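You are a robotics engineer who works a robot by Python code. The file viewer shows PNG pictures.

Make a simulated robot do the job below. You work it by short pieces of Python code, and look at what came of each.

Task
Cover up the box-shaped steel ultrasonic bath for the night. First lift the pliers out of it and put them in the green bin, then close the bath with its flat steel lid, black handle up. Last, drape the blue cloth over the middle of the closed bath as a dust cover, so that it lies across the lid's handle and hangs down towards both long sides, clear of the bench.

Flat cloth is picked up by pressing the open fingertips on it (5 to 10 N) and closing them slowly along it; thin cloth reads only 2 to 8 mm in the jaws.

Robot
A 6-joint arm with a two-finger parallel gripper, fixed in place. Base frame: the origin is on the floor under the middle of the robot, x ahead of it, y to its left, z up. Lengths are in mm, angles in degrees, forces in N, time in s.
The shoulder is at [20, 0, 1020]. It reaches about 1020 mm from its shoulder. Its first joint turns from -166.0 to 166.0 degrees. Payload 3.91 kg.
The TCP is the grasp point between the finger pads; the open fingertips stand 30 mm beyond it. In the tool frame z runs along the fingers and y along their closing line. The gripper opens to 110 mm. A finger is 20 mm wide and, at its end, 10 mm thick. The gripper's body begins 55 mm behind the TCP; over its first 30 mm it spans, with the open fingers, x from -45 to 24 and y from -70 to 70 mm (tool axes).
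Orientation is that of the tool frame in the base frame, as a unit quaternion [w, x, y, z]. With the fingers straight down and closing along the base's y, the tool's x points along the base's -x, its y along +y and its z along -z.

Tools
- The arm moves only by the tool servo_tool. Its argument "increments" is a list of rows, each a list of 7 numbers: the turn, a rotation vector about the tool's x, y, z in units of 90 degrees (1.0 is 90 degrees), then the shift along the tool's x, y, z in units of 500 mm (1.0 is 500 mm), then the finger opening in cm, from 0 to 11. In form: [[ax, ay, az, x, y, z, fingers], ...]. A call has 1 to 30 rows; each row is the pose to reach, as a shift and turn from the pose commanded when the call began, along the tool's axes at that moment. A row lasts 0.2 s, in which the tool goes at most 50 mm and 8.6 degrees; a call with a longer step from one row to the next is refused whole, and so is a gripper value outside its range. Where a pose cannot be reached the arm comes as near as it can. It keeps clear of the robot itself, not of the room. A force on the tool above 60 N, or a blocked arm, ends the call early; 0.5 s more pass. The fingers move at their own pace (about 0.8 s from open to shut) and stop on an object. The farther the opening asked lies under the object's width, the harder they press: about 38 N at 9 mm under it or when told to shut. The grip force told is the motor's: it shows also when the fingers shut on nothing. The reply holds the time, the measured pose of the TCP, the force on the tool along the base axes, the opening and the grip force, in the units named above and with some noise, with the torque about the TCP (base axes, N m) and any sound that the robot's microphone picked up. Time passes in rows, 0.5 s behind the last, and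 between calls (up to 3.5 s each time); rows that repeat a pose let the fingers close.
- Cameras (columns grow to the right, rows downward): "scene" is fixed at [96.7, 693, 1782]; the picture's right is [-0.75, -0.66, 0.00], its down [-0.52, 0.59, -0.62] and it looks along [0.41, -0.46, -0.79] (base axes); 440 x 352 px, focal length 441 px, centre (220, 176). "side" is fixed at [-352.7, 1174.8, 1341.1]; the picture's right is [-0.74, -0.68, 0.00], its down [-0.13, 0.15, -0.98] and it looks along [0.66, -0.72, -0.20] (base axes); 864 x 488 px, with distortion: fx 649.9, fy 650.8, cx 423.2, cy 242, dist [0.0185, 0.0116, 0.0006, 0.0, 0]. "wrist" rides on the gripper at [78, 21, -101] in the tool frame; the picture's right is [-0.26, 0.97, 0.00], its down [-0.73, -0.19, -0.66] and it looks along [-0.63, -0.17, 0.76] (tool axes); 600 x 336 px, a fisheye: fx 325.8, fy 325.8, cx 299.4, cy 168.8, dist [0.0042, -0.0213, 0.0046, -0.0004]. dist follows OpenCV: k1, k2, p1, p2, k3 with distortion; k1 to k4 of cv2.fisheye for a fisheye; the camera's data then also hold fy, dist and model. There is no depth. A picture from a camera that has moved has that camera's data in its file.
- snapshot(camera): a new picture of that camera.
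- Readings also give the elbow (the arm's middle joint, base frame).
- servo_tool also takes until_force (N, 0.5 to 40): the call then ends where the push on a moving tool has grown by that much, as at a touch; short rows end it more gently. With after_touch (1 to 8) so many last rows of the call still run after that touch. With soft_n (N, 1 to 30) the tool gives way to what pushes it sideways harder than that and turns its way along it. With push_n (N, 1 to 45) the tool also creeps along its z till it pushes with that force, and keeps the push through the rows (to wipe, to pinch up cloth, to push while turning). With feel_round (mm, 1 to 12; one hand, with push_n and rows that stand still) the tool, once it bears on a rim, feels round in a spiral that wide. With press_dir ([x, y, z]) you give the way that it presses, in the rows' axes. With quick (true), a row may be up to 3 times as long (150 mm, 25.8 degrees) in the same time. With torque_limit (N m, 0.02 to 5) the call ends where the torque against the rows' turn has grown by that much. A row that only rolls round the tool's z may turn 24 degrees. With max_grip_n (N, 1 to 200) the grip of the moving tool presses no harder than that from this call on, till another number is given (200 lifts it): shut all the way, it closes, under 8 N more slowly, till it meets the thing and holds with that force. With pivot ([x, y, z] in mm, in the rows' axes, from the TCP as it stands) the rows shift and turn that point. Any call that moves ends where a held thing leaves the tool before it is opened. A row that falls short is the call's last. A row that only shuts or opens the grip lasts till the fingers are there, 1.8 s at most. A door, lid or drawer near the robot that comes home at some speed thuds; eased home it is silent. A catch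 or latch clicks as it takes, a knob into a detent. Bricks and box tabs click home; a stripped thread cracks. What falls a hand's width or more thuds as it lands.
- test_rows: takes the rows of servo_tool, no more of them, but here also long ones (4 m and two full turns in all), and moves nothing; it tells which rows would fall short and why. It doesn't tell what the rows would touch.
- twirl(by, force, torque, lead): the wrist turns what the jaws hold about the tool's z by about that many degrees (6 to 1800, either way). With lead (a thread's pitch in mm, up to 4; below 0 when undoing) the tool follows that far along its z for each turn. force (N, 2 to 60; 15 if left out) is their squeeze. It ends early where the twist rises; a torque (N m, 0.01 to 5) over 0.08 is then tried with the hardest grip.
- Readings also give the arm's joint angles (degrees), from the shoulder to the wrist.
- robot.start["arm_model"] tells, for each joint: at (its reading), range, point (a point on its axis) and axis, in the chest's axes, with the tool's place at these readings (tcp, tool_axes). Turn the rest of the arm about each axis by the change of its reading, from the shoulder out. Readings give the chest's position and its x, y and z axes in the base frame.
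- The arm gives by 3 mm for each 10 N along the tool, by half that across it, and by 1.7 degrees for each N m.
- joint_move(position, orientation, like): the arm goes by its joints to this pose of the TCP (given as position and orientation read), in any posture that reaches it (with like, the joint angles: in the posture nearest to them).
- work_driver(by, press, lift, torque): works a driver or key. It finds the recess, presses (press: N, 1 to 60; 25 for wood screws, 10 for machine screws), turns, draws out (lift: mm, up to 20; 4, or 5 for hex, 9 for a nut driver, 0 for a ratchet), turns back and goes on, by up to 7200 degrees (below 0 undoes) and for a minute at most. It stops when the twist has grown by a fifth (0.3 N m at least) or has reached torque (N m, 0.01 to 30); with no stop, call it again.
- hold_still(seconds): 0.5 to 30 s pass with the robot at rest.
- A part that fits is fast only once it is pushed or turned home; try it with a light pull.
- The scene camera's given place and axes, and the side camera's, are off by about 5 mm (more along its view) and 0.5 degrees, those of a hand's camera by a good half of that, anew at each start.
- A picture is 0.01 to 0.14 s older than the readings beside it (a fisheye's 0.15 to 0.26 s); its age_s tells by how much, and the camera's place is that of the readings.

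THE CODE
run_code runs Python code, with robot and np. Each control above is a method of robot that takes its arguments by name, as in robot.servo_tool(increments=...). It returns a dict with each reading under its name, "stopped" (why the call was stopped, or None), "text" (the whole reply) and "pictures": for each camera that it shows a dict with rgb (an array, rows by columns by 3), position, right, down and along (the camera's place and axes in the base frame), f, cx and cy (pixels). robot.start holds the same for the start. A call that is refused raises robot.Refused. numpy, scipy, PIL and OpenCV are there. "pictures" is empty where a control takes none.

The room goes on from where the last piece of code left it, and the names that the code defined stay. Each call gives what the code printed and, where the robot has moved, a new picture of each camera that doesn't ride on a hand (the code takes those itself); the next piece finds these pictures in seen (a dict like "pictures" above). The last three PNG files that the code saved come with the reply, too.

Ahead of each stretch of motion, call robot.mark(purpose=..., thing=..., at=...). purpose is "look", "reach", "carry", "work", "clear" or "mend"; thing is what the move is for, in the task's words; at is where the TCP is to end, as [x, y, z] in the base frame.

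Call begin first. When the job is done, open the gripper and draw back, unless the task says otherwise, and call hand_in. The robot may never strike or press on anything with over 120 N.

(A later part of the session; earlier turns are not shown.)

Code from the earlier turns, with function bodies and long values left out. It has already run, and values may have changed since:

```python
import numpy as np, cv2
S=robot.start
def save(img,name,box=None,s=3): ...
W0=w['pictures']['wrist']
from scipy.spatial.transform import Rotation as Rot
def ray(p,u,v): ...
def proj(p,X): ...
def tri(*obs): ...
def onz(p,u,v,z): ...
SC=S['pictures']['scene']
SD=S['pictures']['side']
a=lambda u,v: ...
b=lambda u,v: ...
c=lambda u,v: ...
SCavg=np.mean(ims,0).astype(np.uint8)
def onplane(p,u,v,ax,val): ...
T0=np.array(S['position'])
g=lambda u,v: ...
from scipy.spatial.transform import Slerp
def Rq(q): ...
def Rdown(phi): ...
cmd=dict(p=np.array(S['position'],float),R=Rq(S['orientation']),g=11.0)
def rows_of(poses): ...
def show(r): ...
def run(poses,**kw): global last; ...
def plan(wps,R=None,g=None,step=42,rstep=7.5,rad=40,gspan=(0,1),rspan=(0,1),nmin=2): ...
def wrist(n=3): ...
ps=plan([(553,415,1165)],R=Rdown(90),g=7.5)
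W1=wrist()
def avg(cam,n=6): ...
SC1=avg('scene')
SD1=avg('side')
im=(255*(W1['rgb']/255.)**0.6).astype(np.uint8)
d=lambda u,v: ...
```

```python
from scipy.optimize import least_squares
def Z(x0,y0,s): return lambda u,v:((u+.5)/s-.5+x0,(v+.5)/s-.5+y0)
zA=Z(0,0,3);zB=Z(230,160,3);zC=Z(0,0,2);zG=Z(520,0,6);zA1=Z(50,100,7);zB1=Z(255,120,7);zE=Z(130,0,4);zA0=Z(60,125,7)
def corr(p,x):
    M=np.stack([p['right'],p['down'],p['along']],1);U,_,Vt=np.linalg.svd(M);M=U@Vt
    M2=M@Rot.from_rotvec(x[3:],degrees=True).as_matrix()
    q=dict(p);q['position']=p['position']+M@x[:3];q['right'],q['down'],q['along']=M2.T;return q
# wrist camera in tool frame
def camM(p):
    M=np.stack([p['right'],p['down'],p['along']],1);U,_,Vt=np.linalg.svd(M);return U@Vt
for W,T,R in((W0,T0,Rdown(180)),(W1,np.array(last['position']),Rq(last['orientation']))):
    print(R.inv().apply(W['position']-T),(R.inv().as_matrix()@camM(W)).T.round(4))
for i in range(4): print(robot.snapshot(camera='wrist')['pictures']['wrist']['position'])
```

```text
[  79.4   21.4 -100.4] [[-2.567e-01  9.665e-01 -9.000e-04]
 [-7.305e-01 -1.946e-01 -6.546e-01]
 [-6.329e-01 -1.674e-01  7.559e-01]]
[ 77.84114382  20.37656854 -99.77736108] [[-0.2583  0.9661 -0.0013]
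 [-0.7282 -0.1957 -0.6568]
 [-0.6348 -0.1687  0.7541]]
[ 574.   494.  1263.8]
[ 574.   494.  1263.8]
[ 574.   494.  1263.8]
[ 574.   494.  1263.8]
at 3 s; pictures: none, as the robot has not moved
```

```python
camT=np.array([78.4,21.0,-100.5])
camR=Rot.concatenate([Rdown(180).inv()*Rot.from_matrix(camM(W0)),Rq(last['orientation']).inv()*Rot.from_matrix(camM(W1))]).mean()
def wcam(T,R):
    q={k:v for k,v in W0.items() if k!='rgb'};q['position']=T+R.apply(camT);q['right'],q['down'],q['along']=(R*camR).as_matrix().T;return q
poses={0:(np.array([92.8,357.1,1311.6]),Rdown(180)),1:(np.array([553.1,415.6,1164.3]),Rot.concatenate([Rdown(90),Rq(last['orientation'])]).mean())}
par={}  # name:(init,sigma)
def P(n,v,s): par[n]=(np.atleast_1d(np.array(v,float)),np.broadcast_to(np.array(s,float),np.atleast_1d(v).shape))
P('sc',[0]*6,[4,4,8,.4,.4,.4]);P('sd',[0]*6,[4,4,8,.4,.4,.4]);P('w',[0]*6,[3,3,4,.3,.3,.3])
for k in poses:P('pose%d'%k,[0]*6,[.5,.5,.5,.1,.1,.1])
P('bath',[550,392,1069,0,88,136,59,108,55,104,975],100)
P('lid',[346,423,892,0,86,132,40],100)
P('grip',[22,56,-55,-73,45,26,-63],10)
def bathp(sx,sy,k):
    def f(v):
        B=v['bath'];hx,hy=B[4+2*k:6+2*k];return np.array([B[0],B[1],B[2] if k<2 else B[10]])+Rot.from_euler('z',B[3],degrees=True).apply([sx*hx,sy*hy,0])
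    return f
def lidp(sx,sy):
    def f(v):
        B=v['lid'];return B[:3]+Rot.from_euler('z',B[3],degrees=True).apply([sx*B[4],sy*(B[5] if sx else B[6]),0])
    return f
def posev(v,k):
    T,R=poses[k];x=v['pose%d'%k];return T+x[:3],Rot.from_rotvec(x[3:],degrees=True)*R
def tp(k,pt):
    def f(v):
        T,R=posev(v,k);return T+R.apply(pt(v['grip']) if callable(pt) else pt)
    return f
def free(n,init): P(n,init,200);return lambda v:v[n]
obs=[]
def O(f,*l,s=.6):
    for cam,uv in l: obs.append((f,cam,np.array(uv),s))
O(bathp(-1,1,0),('sc',zA0(448,955)),('sd',zB1(488,1130)))
O(bathp(1,1,0),('sc',zA0(25,578)),('sd',zB1(55,1018)))
O(bathp(-1,-1,0),('sc',zA0(1145,326)),('sd',zB1(1254,943)),(1,zE(425,957)))
O(bathp(1,-1,0),('sc',zA0(725,35)),('sd',zB1(830,868)),s=1)
O(bathp(-1,1,1),('sc',zA0(457,815)),('sd',zB1(500,1086)))
O(bathp(1,1,1),('sc',zA0(168,565)),('sd',zB1(218,1013)))
O(bathp(-1,-1,1),('sc',zA0(1012,331)),('sd',zB1(1106,941)),(1,zE(483,860)))
O(bathp(1,-1,1),('sc',zA0(730,127)),('sd',zB1(818,889)),(1,zE(1024,767)))
O(bathp(1,-1,2),('sc',zA0(763,370)),(1,zE(935,465)))
O(bathp(-1,-1,2),(1,zE(537,550)))
O(lidp(1,1),('sc',zA(418,959)),('sd',zB(295,704)))
O(lidp(1,-1),('sc',zA(672,704)),('sd',zB(618,571)),(0,zC(620,317)))
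O(lidp(-1,-1),('sc',zA(846,838)),('sd',zB(833,640)),(0,zC(578,176)),(1,zC(255,291)))
O(lidp(-1,1),('sd',zB(516,798)),(0,zC(866,117)))
O(lidp(0,1),('sc',zA(601,939)),('sd',zB(523,688)),(0,zC(778,215)),(1,zC(228,57)),s=1)
O(lidp(0,-1),('sc',zA(677,856)),('sd',zB(620,645)),(0,zC(696,232)),s=1)
O(free('bin1',[503,28,947]),('sc',zA(810,421)),('sd',zB(776,384)),(0,zC(414,440)),s=1)
O(free('cl1',[249,202,890]),('sc',zA(932,767)),('sd',zB(935,607)),(0,zC(478,186)),s=1)
O(free('knob',[450,350,930]),('sc',zA0(951,817)),('sd',zB(516,546)),(0,zC(692,340)),s=1)
O(free('btn',[460,290,930]),('sc',zA0(1069,692)),('sd',zB(576,530)),(0,zC(633,351)),s=1)
O(free('stain',[340,-200,890]),('sc',zA(1122,324)),('sd',zB(1138,398)),(0,zC(169,380)),s=1.5)
O(tp(0,[10,55,30]),(0,zC(802,160)),('sd',zG(313,955)),s=1.2)
O(tp(0,[10,-55,30]),(0,zC(355,268)),('sd',zG(556,930)),s=1.2)
O(tp(0,[-10,-55,30]),(0,zC(386,320)),('sd',zG(481,929)),s=1.2)
O(tp(1,[10,37.5,30]),(1,zE(933,346)),('sd',zB1(478,760)),('sc',zA1(457,452)),s=1)
O(tp(1,[-10,37.5,30]),('sd',zB1(531,753)),('sc',zA1(503,412)),s=1)
O(tp(1,[10,-37.5,30]),(1,zE(309,493)),('sd',zB1(667,793)),s=1)
O(tp(1,[-10,-37.5,30]),(1,zE(370,612)),s=1)
O(tp(1,[10,-47,30]),('sc',zA1(670,625)),s=1.2)
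for sg,i,wuv,u0,u1 in((1,4,(911,461),(413,512),(400,410)),(1,5,(721,501),(460,515),(452,414)),(-1,5,(315,550),(570,520),(578,425)),(-1,4,(207,554),(610,522),(633,431))):
    pt=lambda G,sg=sg,i=i:[G[0],sg*G[i],G[6]]
    O(tp(0,pt),(0,zC(*wuv)),('sd',zG(*u0)));O(tp(1,pt),('sd',zB1(*u1)))
O(tp(0,lambda G:[G[0],G[1],G[2]]),(0,zC(962,391)),('sd',zG(388,560)),s=1)
O(tp(0,lambda G:[G[0],G[1],G[3]]),(0,zC(1019,522)),('sd',zG(388,460)),s=1)
O(tp(0,lambda G:[G[0],-G[1],G[2]]),(0,zC(183,513)),('sd',zG(626,562)),s=1)
O(tp(0,lambda G:[G[0],-G[1],G[3]]),(0,zC(152,620)),('sd',zG(627,476)),s=1)
O(tp(1,lambda G:[G[0],-G[1],G[3]]),('sc',zA1(592,405)),('sd',zB1(662,390)),s=1)
O(tp(1,lambda G:[G[0],G[1],G[3]]),('sd',zB1(380,367)),s=1)
def unpack(x):
    v={};i=0
    for n,(m,s) in par.items(): v[n]=x[i:i+len(m)];i+=len(m)
    return v
def cams(v):
    C={'sc':corr(SC,v['sc']),'sd':corr(SD,v['sd'])}
    for k in poses:C[k]=corr(wcam(*posev(v,k)),v['w'])
    return C
def solve(verbose=True):
    global V,C
    x0=np.concatenate([m for m,s in par.values()]);sg=np.concatenate([s for m,s in par.values()])
    def res(x):
        v=unpack(x);C=cams(v)
        return np.concatenate([(proj(C[c],f(v))[0]-uv)/s for f,c,uv,s in obs]+[(x-x0)/sg])
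    r=least_squares(res,x0,loss='soft_l1',f_scale=2,x_scale='jac')
    V=unpack(r.x);C=cams(V);sd=unpack(np.sqrt(np.diag(np.linalg.inv(r.jac.T@r.jac))))
    for n in V: print(n,V[n].round(2),sd[n].round(1))
    e=r.fun[:2*len(obs)].reshape(-1,2);print('rms',e.std())
    for (f,c,uv,s),ee in zip(obs,e):
        if np.abs(ee).max()>2:print(c,uv.round(),f(V).round(),ee.round(1))
np.set_printoptions(suppress=True,linewidth=160)
solve()
```

```text
sc [ 0.28 -0.55  2.95 -0.49  0.28 -0.01] [2.8 2.8 2.5 0.2 0.2 0.2]
sd [ 1.13 -0.42  2.6   0.17 -0.19  0.43] [2.5 2.2 2.3 0.1 0.1 0.1]
w [ 5.05 -2.41 -1.29 -0.18  0.23 -0.01] [0.3 0.4 0.7 0.1 0.1 0.1]
pose0 [ 0.08  0.16  0.01 -0.01 -0.01  0.  ] [0.5 0.5 0.5 0.1 0.1 0.1]
pose1 [-0.08 -0.12 -0.01 -0.    0.03  0.03] [0.5 0.5 0.5 0.1 0.1 0.1]
bath [ 542.07  400.34 1077.17    0.07   86.24  133.88   59.02  105.51   58.68  108.22  955.29] [0.8 0.8 0.8 0.2 0.5 0.6 0.4 0.5 0.9 2.1 3.3]
lid [340.05 430.86 902.75  -0.02  82.14 129.46  39.11] [0.9 0.8 1.1 0.2 0.5 0.5 0.8]
grip [ 23.01  54.03 -54.5  -72.65  45.2   24.77 -62.19] [0.5 0.5 0.6 0.6 0.4 0.2 0.5]
bin1 [491.36  45.32 958.46] [3.4 3.7 3.3]
cl1 [245.11 213.24 899.3 ] [1.8 2.1 2.7]
knob [447.   366.65 930.65] [2.3 1.8 2.4]
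btn [453.   305.54 923.2 ] [2.4 2.  2.6]
stain [ 373.19 -298.66  897.63] [ 5.1 10.   6.3]
rms 0.6627014729943533
0 [177. 134.] [  83.  302. 1282.] [-0.2 -2.1]
0 [ 76. 310.] [  70.  303. 1384.] [-2.3 -2.5]
at 3 s; pictures: none, as the robot has not moved
```

```python
print('handle end',tri((C[1],*zE(773,432)),(C['sc'],*zA0(795,462))),'handle start',tri((C[1],*zE(660,97)),(C['sc'],*zA0(580,650))))
for n,uv in dict(pivot=(562,-5),Lstart_out=(516,130),Lstart_in=(575,125),Rstart_in=(635,105),Rstart_out=(685,85),L2=(528,230),R2=(727,180),L3=(555,330),R3=(768,280),L4=(608,468),R4=(797,430)).items():
    print(n,onz(C[1],*zE(*uv),964))
print('nose',onz(C['sc'],*zA0(450,795),962))
print('bin rim')
for uv in [(810,421),(682,342),(563,434),(670,560)]: print(onz(C['sc'],*zA(*uv),958.5))
for uv in [(414,440),(587,412),(440,484)]: print(onz(C[0],*zC(*uv),958.5))
for uv in [(424,405),(580,376)]: print(onz(C[0],*zC(*uv),900))
print('floor',onz(C['sc'],*zA(682,386),903))
print('gauge top',tri((C['sc'],*zA(900,108)),(C['sd'],*zB(839,56))),'post',tri((C['sc'],*zA(782,82)),(C['sd'],*zB(726,78))),'jug cap',tri((C['sc'],*zA(469,150)),(C['sd'],*zB(418,91))))
def ortho(p,img,x0,x1,y0,y1,z,s=3):
    # top view: up = +x, left = +y
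    xs=np.arange(x1,x0,-1/s);ys=np.arange(y1,y0,-1/s);X,Y=np.meshgrid(xs,ys,indexing='ij')
    uv=proj(p,np.stack([X.ravel(),Y.ravel(),np.full(X.size,z)],1)).reshape(*X.shape,2).astype(np.float32)
    o=cv2.remap(img,uv[...,0],uv[...,1],cv2.INTER_CUBIC).copy()
    for x in range(int(np.ceil(x0/50))*50,int(x1),50):
        r=int((x1-x)*s);cv2.line(o,(0,r),(o.shape[1],r),(255,255,0),1);cv2.putText(o,str(x),(2,r-2),0,.5,(255,0,0),1)
    for y in range(int(np.ceil(y0/50))*50,int(y1),50):
        cc=int((y1-y)*s);cv2.line(o,(cc,0),(cc,o.shape[0]),(255,255,0),1);cv2.putText(o,str(y),(cc+2,14),0,.5,(255,0,0),1)
    return o
save(ortho(C[1],im,470,620,280,470,964,5),'a.png',s=1)
save(ortho(C['sc'],SCavg,400,750,-50,550,958.5,2),'b.png',s=1)
```

```text
handle end (array([559.8, 318.8, 965.9]), [0.7, 0.7]) handle start (array([555.2, 416.5, 973.5]), [0.7, 0.7])
pivot [539.8 444.8 964. ]
Lstart_out [519.8 416.  964. ]
Lstart_in [533.5 413.3 964. ]
Rstart_in [548.4 414.3 964. ]
Rstart_out [560.9 416.1 964. ]
L2 [514.6 390.4 964. ]
R2 [564.5 390.4 964. ]
L3 [512.7 362.3 964. ]
R3 [568. 362. 964.]
L4 [513.9 318.7 964. ]
R4 [565.9 317.5 964. ]
nose [553.3 472.7 962. ]
bin rim
[492.5  43.9 958.5]
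[633.9  43.4 958.5]
[637.8 190.8 958.5]
[486.3 230.3 958.5]
[489.   47.  958.5]
[491.1 246.7 958.5]
[572.2  40.5 958.5]
[494.   45.4 900. ]
[494.2 237.2 900. ]
floor [633.1  42.9 903. ]
gauge top (array([ 520.1,  -67.9, 1191.5]), [0.3, 0.3]) post (array([ 627.5,  -64.9, 1167.6]), [0.3, 0.3]) jug cap (array([ 749.2,  160.1, 1168.6]), [0.7, 0.7])
at 3 s; pictures: a.png, b.png
```

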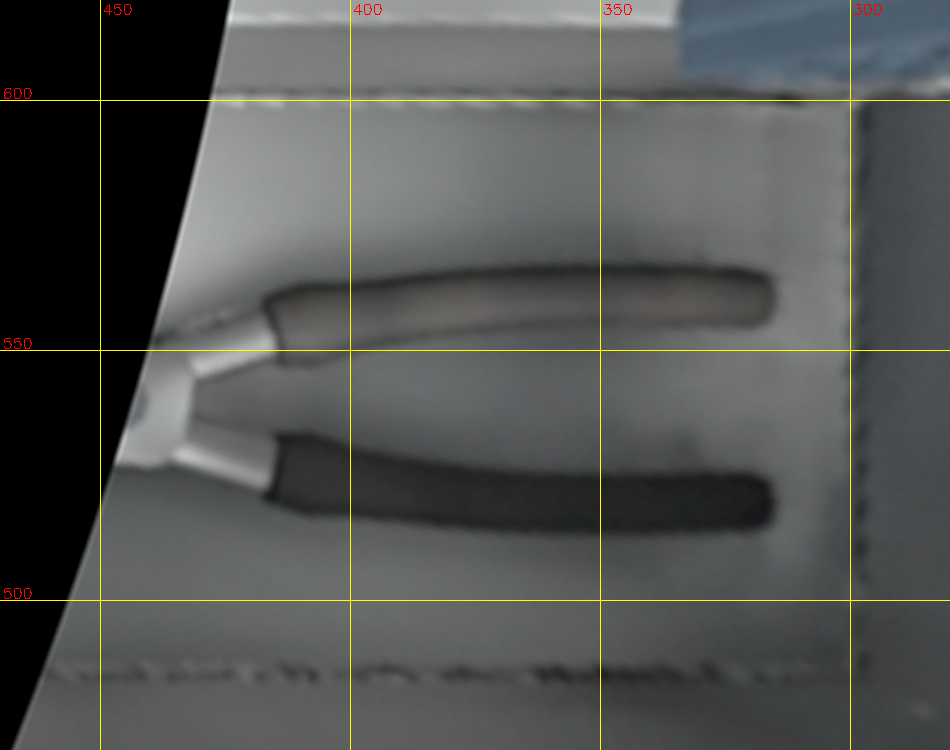

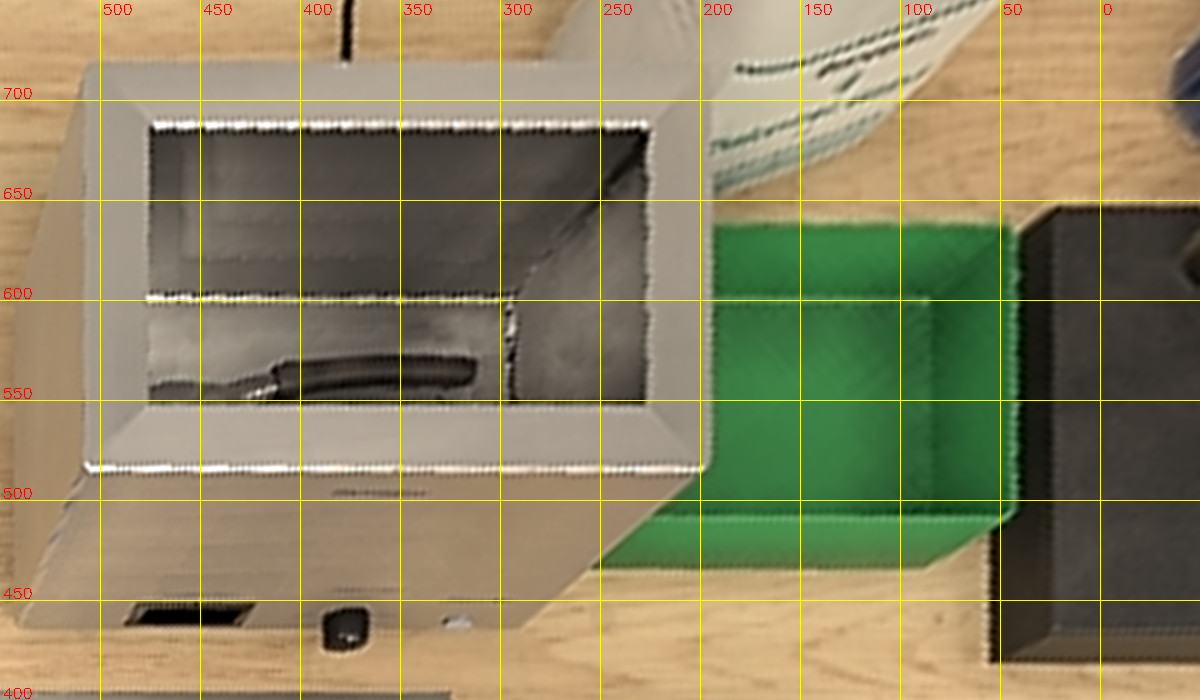

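```python
robot.mark(purpose='reach',thing='pliers',at=[542,403,990])
run(plan([(542,403,1125),(542,403,1050)],g=6.6,gspan=(0,.4),step=25))
W2=wrist();poses[2]=((cmd['p']+np.array(last['position']))/2,Rot.concatenate([cmd['R'],Rq(last['orientation'])]).mean())
def wc(): return corr(wcam((cmd['p']+np.array(last['position']))/2,Rot.concatenate([cmd['R'],Rq(last['orientation'])]).mean()),V['w'])
C2=wc();gam=lambda i,g=.6:(255*(i/255.)**g).astype(np.uint8)
def overlay(p,img,lines,s=2):
    o=cv2.resize(img,None,fx=s,fy=s,interpolation=cv2.INTER_CUBIC)
    for A,B in lines:
        X=np.linspace(A,B,30);X=X[(X-p['position'])@p['along']>10]
        if len(X):
            for u,v in proj(p,X): cv2.circle(o,(int(round((u+.5)*s-.5)),int(round((v+.5)*s-.5))),1,(255,0,0),-1)
    return o
def rect(f): 
    q=[f(1,1),f(1,-1),f(-1,-1),f(-1,1)];return [(q[i],q[(i+1)%4]) for i in range(4)]
BL=lambda:sum([rect(lambda a_,b_:bathp(a_,b_,k)(V)) for k in range(3)],[])
save(overlay(C2,gam(W2['rgb']),BL()),'c.png',s=1)
```

```text
{'stopped': None, 'time': 5.1, 'position': [544.7, 401.9, 1052.0], 'orientation': [-0.001, 0.707, 0.707, -0.002], 'ft_force': [0.0, 0.4, -1.1], 'moment': [-0.03, -0.01, -0.01], 'finger_gap': 65.8, 'grip_force': 0.0, 'joint angles': [-37.4, 43.7, 0.0, 54.6, 0.1, 81.9, 127.3]}
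["joints allow a turn about the tool's z of: [40.0, -300.0]"]
at 5 s; pictures: scene, side, c.png
```

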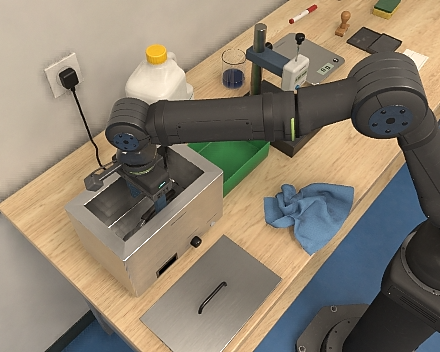

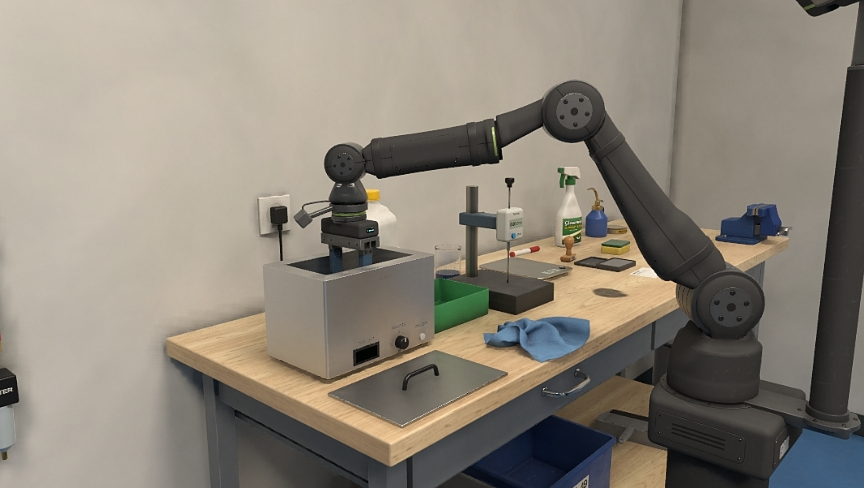

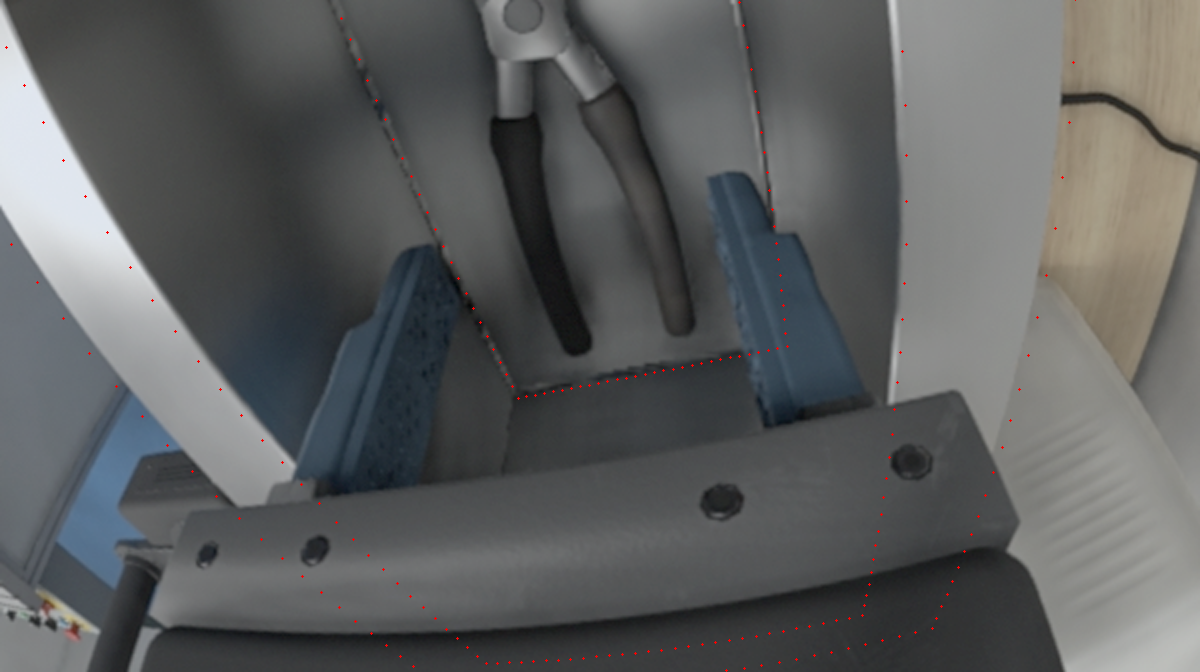

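```python
for z in(1077,1075,1073):
    print(z,[onz(C2,*zC(*uv),z)[:2] for uv in[(5,0),(130,250),(293,462),(890,0),(900,200),(888,400)]],[onz(C2,*zC(*uv),z)[0] for uv in[(0,207),(235,503),(1063,90),(1000,440)]])
print('cam low',tri((C['sd'],*zB1(247,307)),(C['sc'],*zA1(125,365))),poses[1][0])
# same corner seen from two hand poses
def intool(p,k):
    T,R=posev(V,k);q=dict(p);q['position']=R.inv().apply(p['position']-T)
    for n in('right','down','along'):q[n]=R.inv().apply(p[n])
    return q
print(tri((intool(C['sd'],0),*zG(790,342)),(intool(C['sd'],1),*zB1(247,307))))
print(tri((intool(C['sc'],1),*zA1(35,275)),(intool(C['sd'],1),*zB1(178,230))))
print(tri((C[1],*zE(773,436)),(C2,*zC(680,330))),tri((C[1],*zE(660,95)),(C2,*zC(602,95))),tri((C[1],*zE(562,-8)),(C2,*zC(522,13))),tri((C[1],*zE(537,550)),(C2,*zC(517,393))))
# FK from joints
AM=S['arm_model']
def fk(q):
    pts=[np.array(p) for p in AM['point']];ax=[np.array(a_) for a_ in AM['axis']];t=np.array(AM['tcp'])
    for i in range(6,-1,-1):
        if np.linalg.norm(ax[i])>0: t=pts[i]+Rot.from_rotvec(ax[i]/np.linalg.norm(ax[i])*(q[i]-AM['at'][i]),degrees=True).apply(t-pts[i])
    return t+[0,0,1020]
print(fk(last['joint angles']),fk([-37.9, 45.1, 0.0, 36.1, 0.1, 99.0, 127.9]),W2['position']-cmd['R'].apply(camT))
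```

```text
1077 [array([486.9, 505. ]), array([485.3, 457.4]), array([485.7, 403.4]), array([600. , 461.7]), array([600.1, 433.4]), array([599.7, 392.3])] [np.float64(459.1), np.float64(459.3), np.float64(626.8), np.float64(627.4)]
1075 [array([484.7, 505.6]), array([483. , 456.8]), array([483.4, 401.3]), array([600.8, 461.1]), array([601. , 432.1]), array([600.5, 389.8])] [np.float64(456.1), np.float64(456.3), np.float64(628.3), np.float64(629.0)]
1073 [array([482.4, 506.3]), array([480.7, 456.1]), array([481.1, 399.1]), array([601.6, 460.6]), array([601.8, 430.8]), array([601.3, 387.4])] [np.float64(453.1), np.float64(453.3), np.float64(629.9), np.float64(630.5)]
cam low (array([ 569.5,  507.5, 1258.8]), [0.5, 0.5]) [ 553.1  415.6 1164.3]
(array([ 90.8,  17.3, -94.3]), [0.0, 0.0])
(array([  95.8,   36.7, -112.4]), [0.2, 0.2])
(array([558.8, 311.5, 954.3]), [0.1, 0.1]) (array([552.9, 410.5, 946.4]), [0.3, 0.3]) (array([539.3, 446.4, 963.2]), [1.2, 1.2]) (array([480.8, 286.4, 946.4]), [0.4, 0.4])
[ 543.47489951  400.73570889 1051.96901151] [ 552.77854186  415.26461742 1164.3025757 ] [ 542.6  401.1 1050.7]
at 5 s; pictures: none, as the robot has not moved
```

```python
robot.mark(purpose='reach',thing='pliers',at=[541,405,987])
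r=run(plan([(541,405,1030),(541,405,986.5)],step=12),until_force=4)
W3=wrist();C3=wc();save(overlay(C3,gam(W3['rgb']),BL()[8:]),'c.png',s=1)
```

```text
{'stopped': "stopped in row 8: the force on the tool changed by as much as was asked; the commanded pose now lies on the row's line, as far along as the tool got", 'time': 8.6, 'position': [541.2, 405.6, 989.6], 'orientation': [0.0, 0.707, 0.707, -0.001], 'ft_force': [-1.0, -0.1, 0.8], 'moment': [-0.02, -0.02, 0.01], 'finger_gap': 65.8, 'grip_force': 0.0, 'joint angles': [-37.7, 46.3, 0.0, 59.3, 0.0, 74.5, 127.7]}
["joints allow a turn about the tool's z of: [40.0, -300.0]", "stopped in row 8: the force on the tool changed by as much as was asked; the commanded pose now lies on the row's line, as far along as the tool got"]
at 9 s; pictures: scene, side, c.png
```

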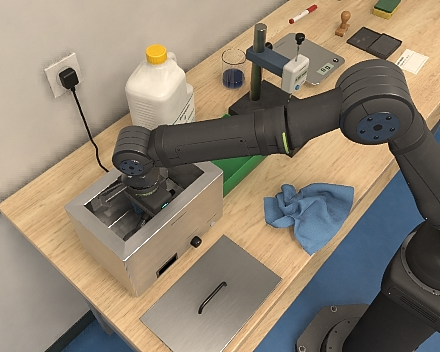

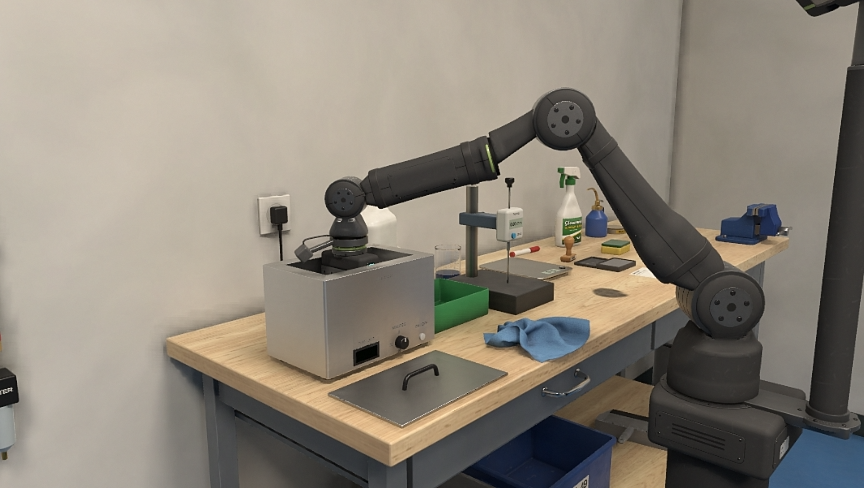

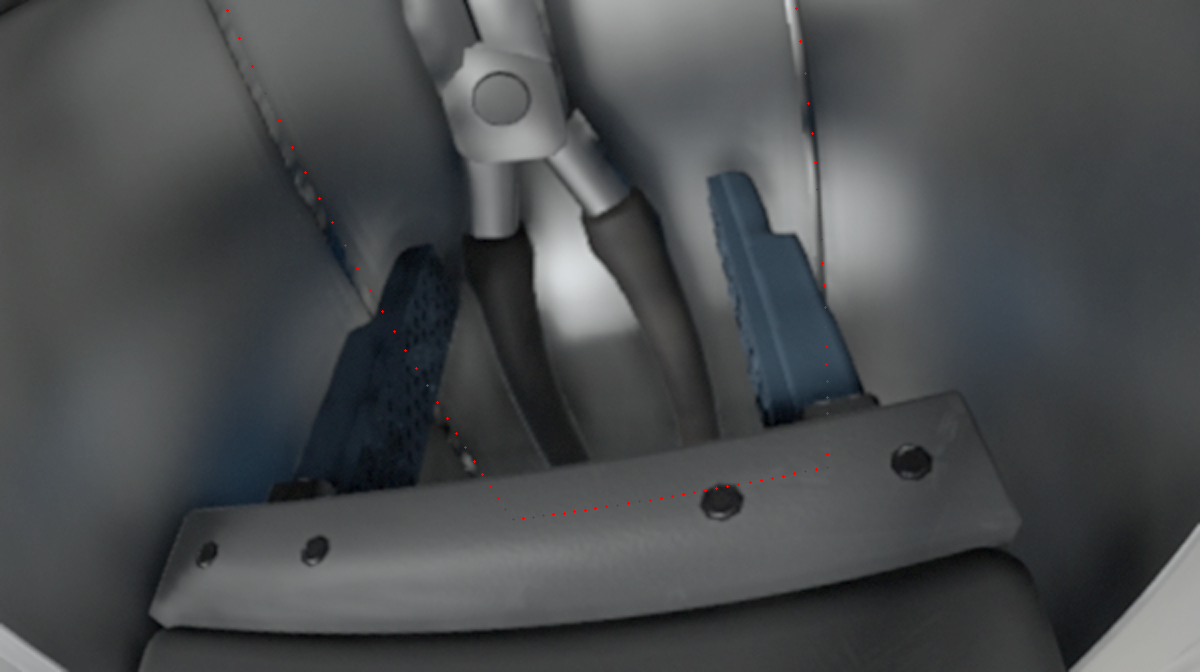

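```python
cmd['p']=np.array([541,405,989.]);cmd['R']=Rdown(90)
r=run([(cmd['p']+[0,0,.7],cmd['R'],0.)]*5,max_grip_n=38)
W4=wrist();save(gam(W4['rgb']),'c.png',s=2)
```

```text
{'stopped': None, 'time': 10.1, 'position': [541.1, 405.6, 989.6], 'orientation': [-0.001, 0.707, 0.707, -0.002], 'ft_force': [0.6, -0.2, 2.3], 'moment': [0.01, 0.03, 0.06], 'finger_gap': 48.1, 'grip_force': 37.8, 'joint angles': [-37.7, 46.4, 0.0, 59.2, 0.1, 74.6, 127.6]}
['mean force: [-0.23, -0.28, 2.71]', "joints allow a turn about the tool's z of: [40.0, -300.0]"]
at 10 s; pictures: scene, side, c.png
```

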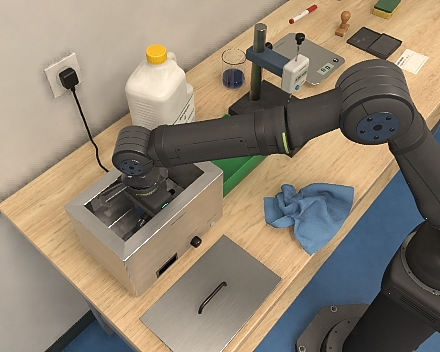

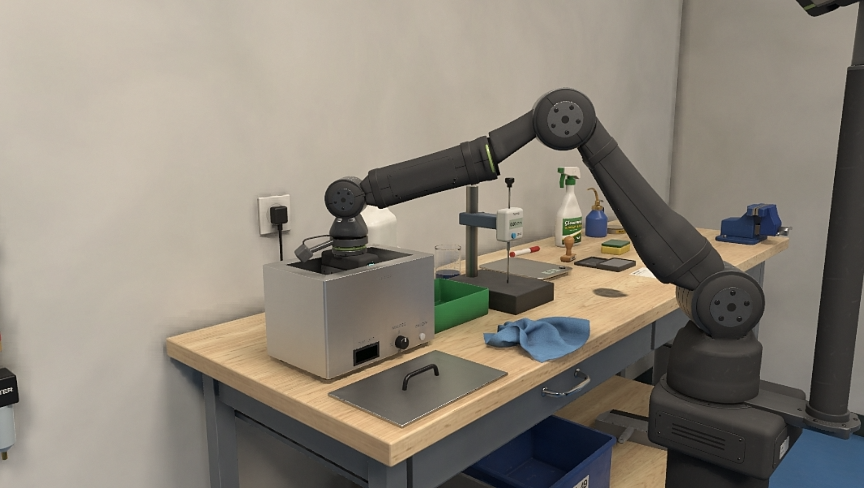

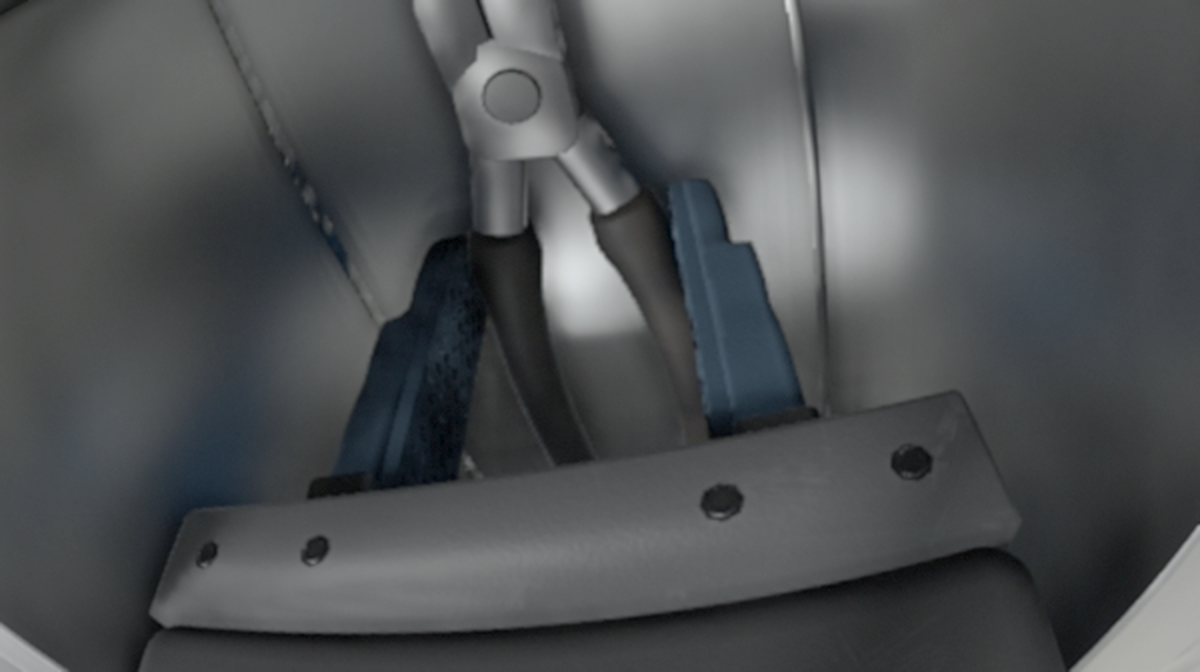

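```python
robot.mark(purpose='carry',thing='pliers',at=[541,405,1150])
r=run(plan([(541,405,1150)],step=22))
W5=wrist();save(gam(W5['rgb']),'c.png',s=2)
SD5=avg('side');save(SD5,'b.png',(255,120,445,290),s=6)
```

```text
{'stopped': None, 'time': 12.5, 'position': [541.8, 404.9, 1151.6], 'orientation': [-0.001, 0.707, 0.707, -0.001], 'ft_force': [0.3, -1.0, -2.6], 'moment': [0.02, -0.03, 0.0], 'finger_gap': 48.1, 'grip_force': 37.8, 'joint angles': [-37.7, 42.0, 0.0, 43.1, 0.1, 95.0, 127.7]}
["joints allow a turn about the tool's z of: [40.0, -300.0]"]
at 13 s; pictures: scene, side, c.png, b.png
```

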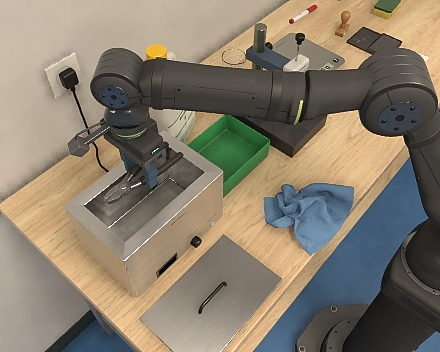

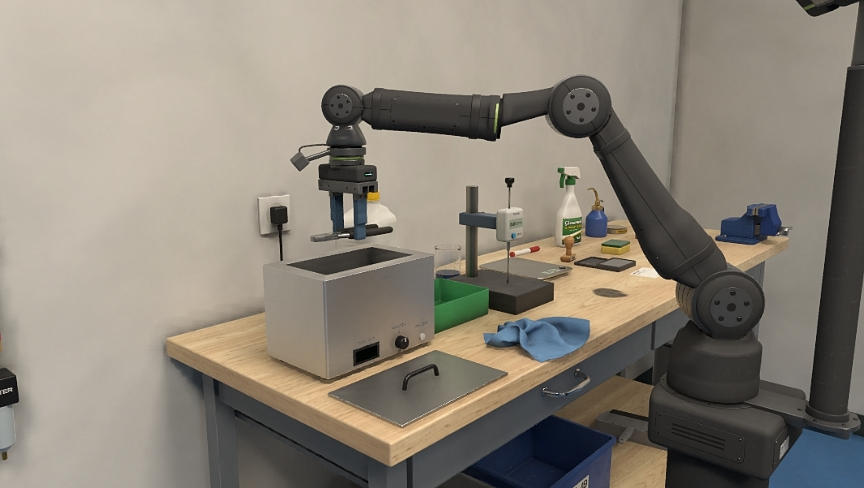

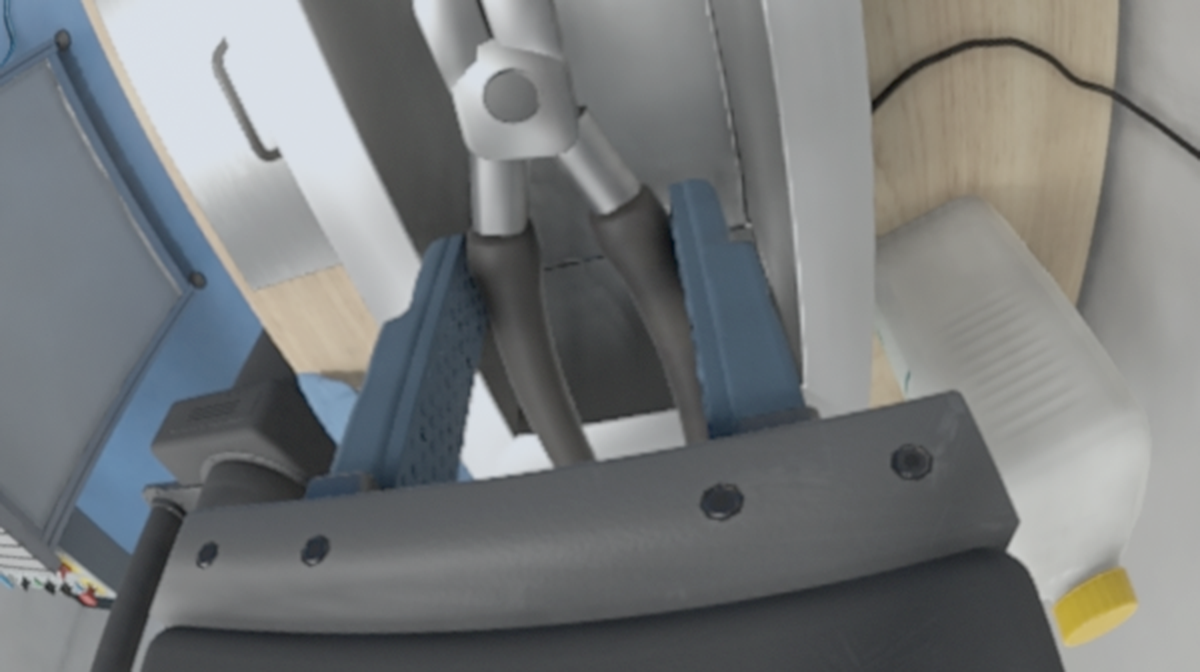

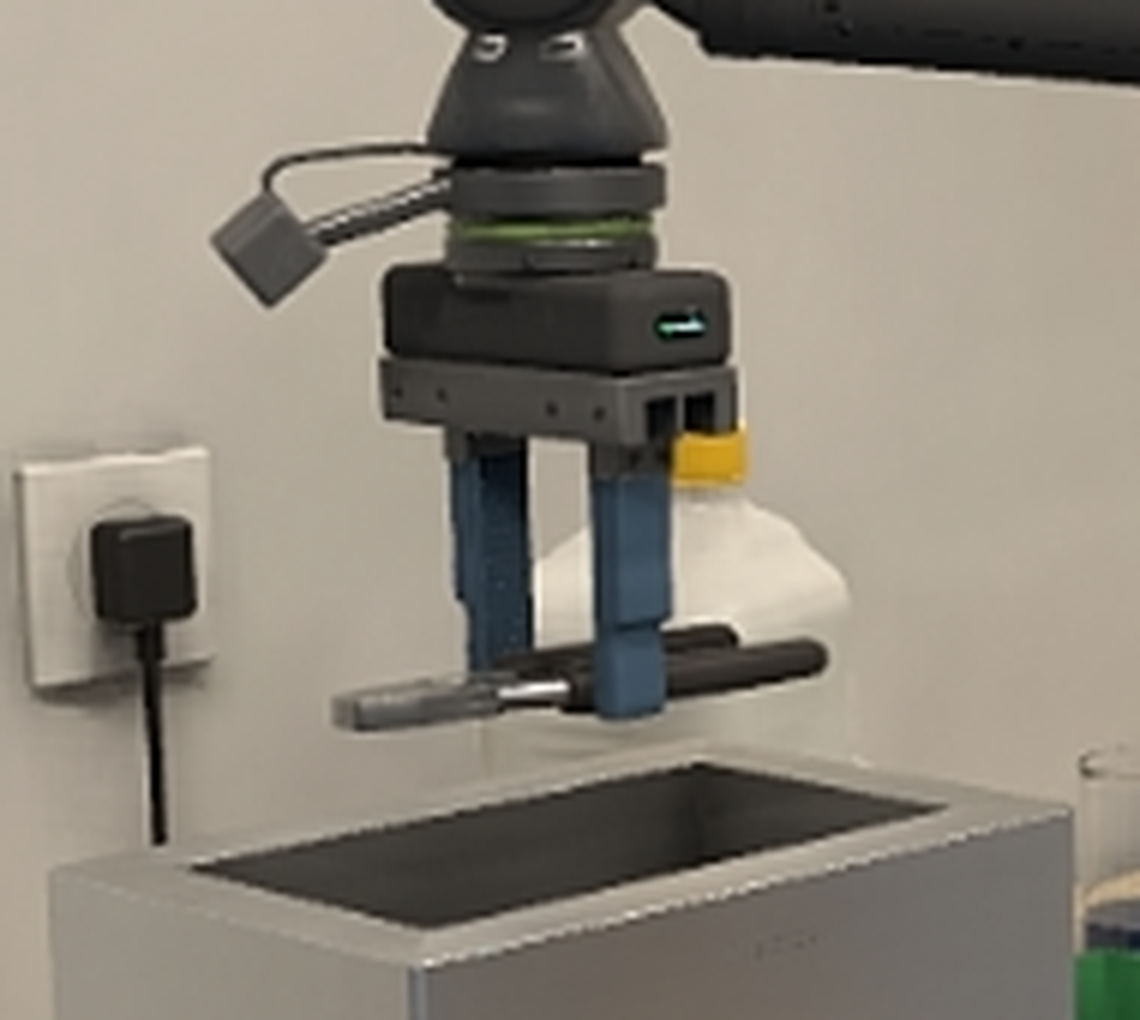

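```python
z6=Z(255,120,6)
print('nose',onplane(C['sd'],*z6(343,715),0,541.5),'handle end',onplane(C['sd'],*z6(820,655),0,520),tri((C['sd'],*z6(343,715)),(C['sc'],106,197)))
robot.mark(purpose='carry',thing='pliers',at=[562,148,935])
r=run(plan([(562,148,1150),(562,148,1020)],R=Rdown(80),rad=35,step=32,rspan=(0,.6)))
W6=wrist();C6=wc()
binr=lambda z:rect(lambda a_,b_:np.array([564+72*a_,144+100*b_,z]))
save(overlay(C6,gam(W6['rgb']),binr(958.5)+binr(903)),'c.png',s=1)
```

```text
nose [ 541.5  488.9 1129. ] handle end [ 520.   316.6 1125.6] (array([ 549.9,  482. , 1126.8]), [0.4, 0.4])
{'stopped': None, 'time': 15.7, 'position': [561.9, 147.2, 1018.5], 'orientation': [-0.001, 0.764, 0.645, 0.001], 'ft_force': [0.0, 0.1, -2.0], 'moment': [0.02, 0.03, 0.01], 'finger_gap': 48.1, 'grip_force': 37.4, 'joint angles': [-15.1, 31.9, 0.0, 78.6, 0.2, 69.5, 114.7]}
["joints allow a turn about the tool's z of: [50.0, -280.0]"]
at 16 s; pictures: scene, side, c.png
```

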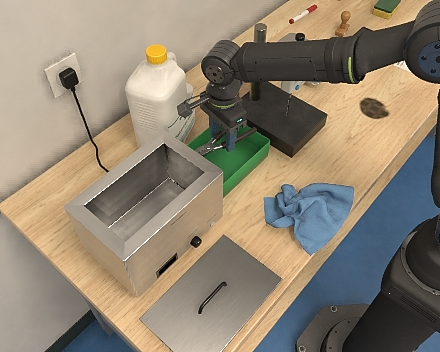

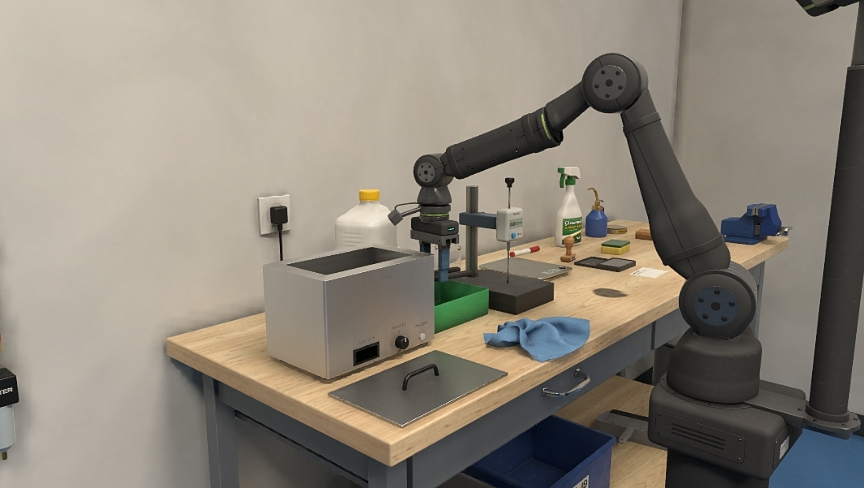

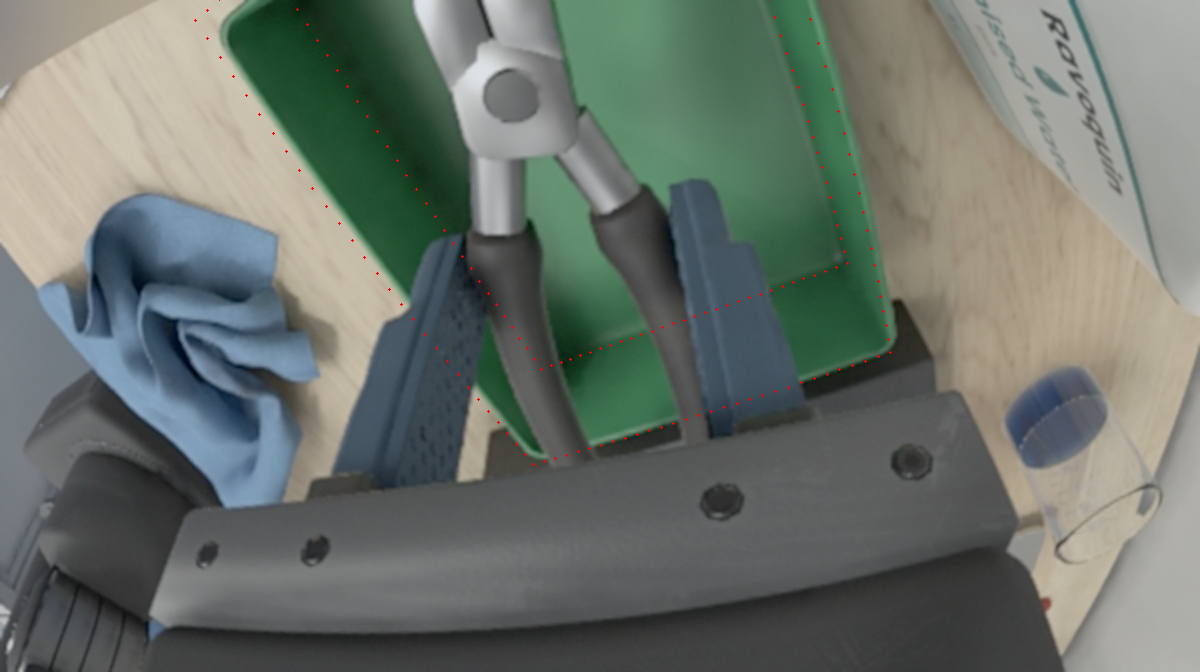

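```python
print(onz(C6,*zC(222,30),958.5),onz(C6,*zC(893,345),958.5))
r=run(plan([(563,148,952)],step=25))
r=run([(np.array([563,148,z]),cmd['R'],0.) for z in np.arange(948,928,-3.)],until_force=4)
W7=wrist();C7=wc();save(gam(W7['rgb']),'c.png',s=2)
```

```text
[497.5 236.2 958.5] [637.4  47.  958.5]
{'stopped': None, 'time': 17.0, 'position': [563.6, 148.7, 951.8], 'orientation': [-0.001, 0.764, 0.645, 0.001], 'ft_force': [0.3, 0.2, -1.1], 'moment': [0.0, 0.0, 0.01], 'finger_gap': 48.1, 'grip_force': 38.1, 'joint angles': [-15.3, 36.6, 0.0, 82.1, 0.2, 61.2, 114.9]}
["joints allow a turn about the tool's z of: [50.0, -280.0]"]
{'stopped': "stopped in row 7: the force on the tool changed by as much as was asked; the commanded pose now lies on the row's line, as far along as the tool got", 'time': 19.1, 'position': [564.6, 148.0, 934.1], 'orientation': [-0.001, 0.764, 0.645, 0.001], 'ft_force': [-0.1, 1.0, -1.1], 'moment': [-0.01, 0.04, 0.01], 'finger_gap': 48.1, 'grip_force': 37.9, 'joint angles': [-15.1, 38.0, 0.0, 82.7, 0.1, 59.2, 114.8]}
["joints allow a turn about the tool's z of: [50.0, -280.0]", "stopped in row 7: the force on the tool changed by as much as was asked; the commanded pose now lies on the row's line, as far along as the tool got"]
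at 19 s; pictures: scene, side, c.png
```

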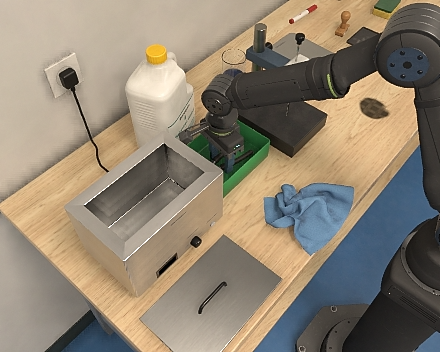

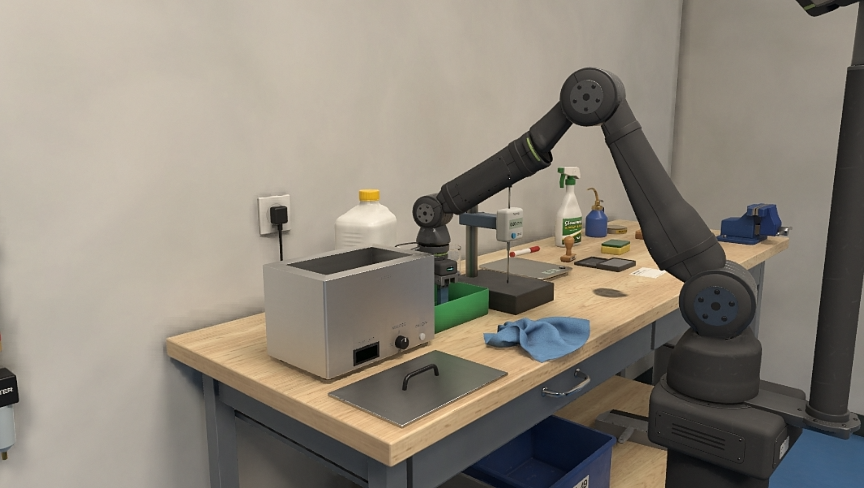

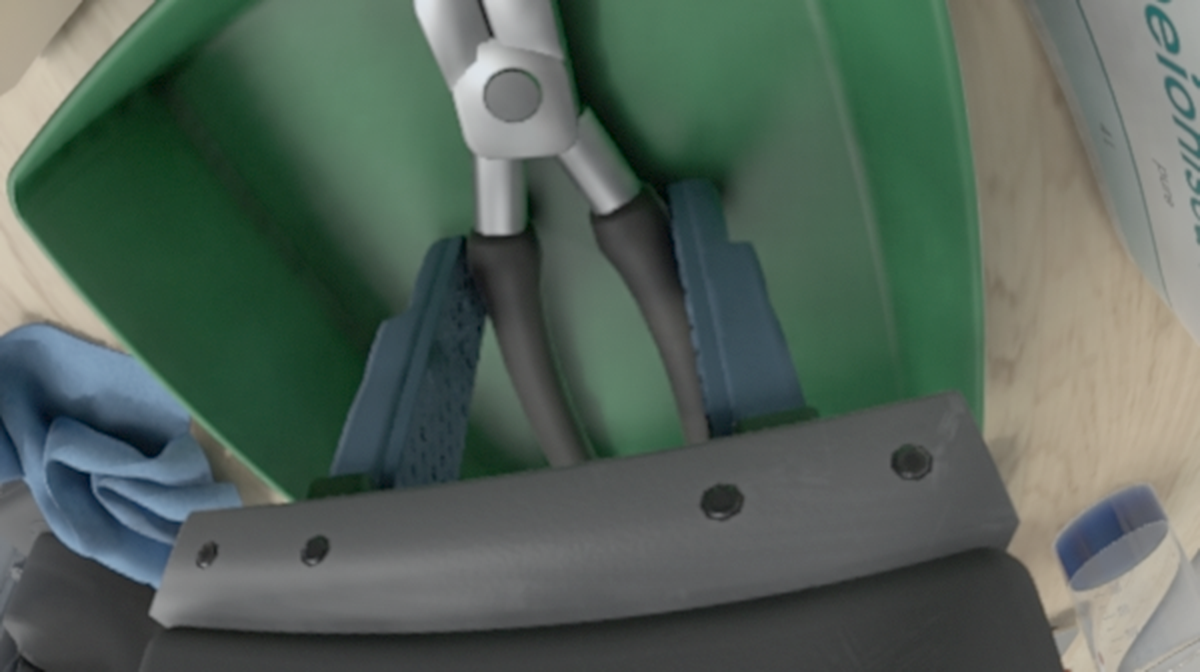

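```python
cmd['p']=np.array([563,148,934.]);cmd['R']=Rdown(80)
robot.mark(purpose='clear',thing='pliers',at=[563,148,1040])
p0=cmd['p'].copy()
op=[(p0+[0,0,1],cmd['R'],6.6)]*3
run(op)
robot.mark(purpose='reach',thing='lid',at=[350,215,1060])
r=run(plan([(563,148,1050),(350,215,1060)],R=Rdown(90),rad=50,step=38,rspan=(.4,1)))
W8=wrist();C8=wc();save(gam(W8['rgb'],.8),'c.png',s=2)
SC8=avg('scene');save(SC8,'a.png',(160,100,370,270),s=6)
```

```text
{'stopped': None, 'time': 19.7, 'position': [565.1, 147.4, 935.5], 'orientation': [0.0, 0.768, 0.641, 0.001], 'ft_force': [0.2, -0.1, -0.1], 'moment': [0.0, 0.03, 0.01], 'finger_gap': 66.2, 'grip_force': 0.1, 'joint angles': [-15.1, 37.9, 0.0, 82.7, 0.1, 59.4, 115.3]}
['mean force: [-0.12, -0.49, -0.33]', "joints allow a turn about the tool's z of: [50.0, -280.0]"]
{'stopped': None, 'time': 22.4, 'position': [352.4, 214.1, 1059.3], 'orientation': [0.002, 0.707, 0.707, 0.0], 'ft_force': [-0.2, -0.1, -0.2], 'moment': [-0.02, 0.01, 0.01], 'finger_gap': 66.2, 'grip_force': 0.1, 'joint angles': [-32.8, 8.7, 0.0, 102.9, -0.2, 68.4, 122.8]}
["joints allow a turn about the tool's z of: [50.0, -290.0]"]
at 22 s; pictures: scene, side, c.png, a.png
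```

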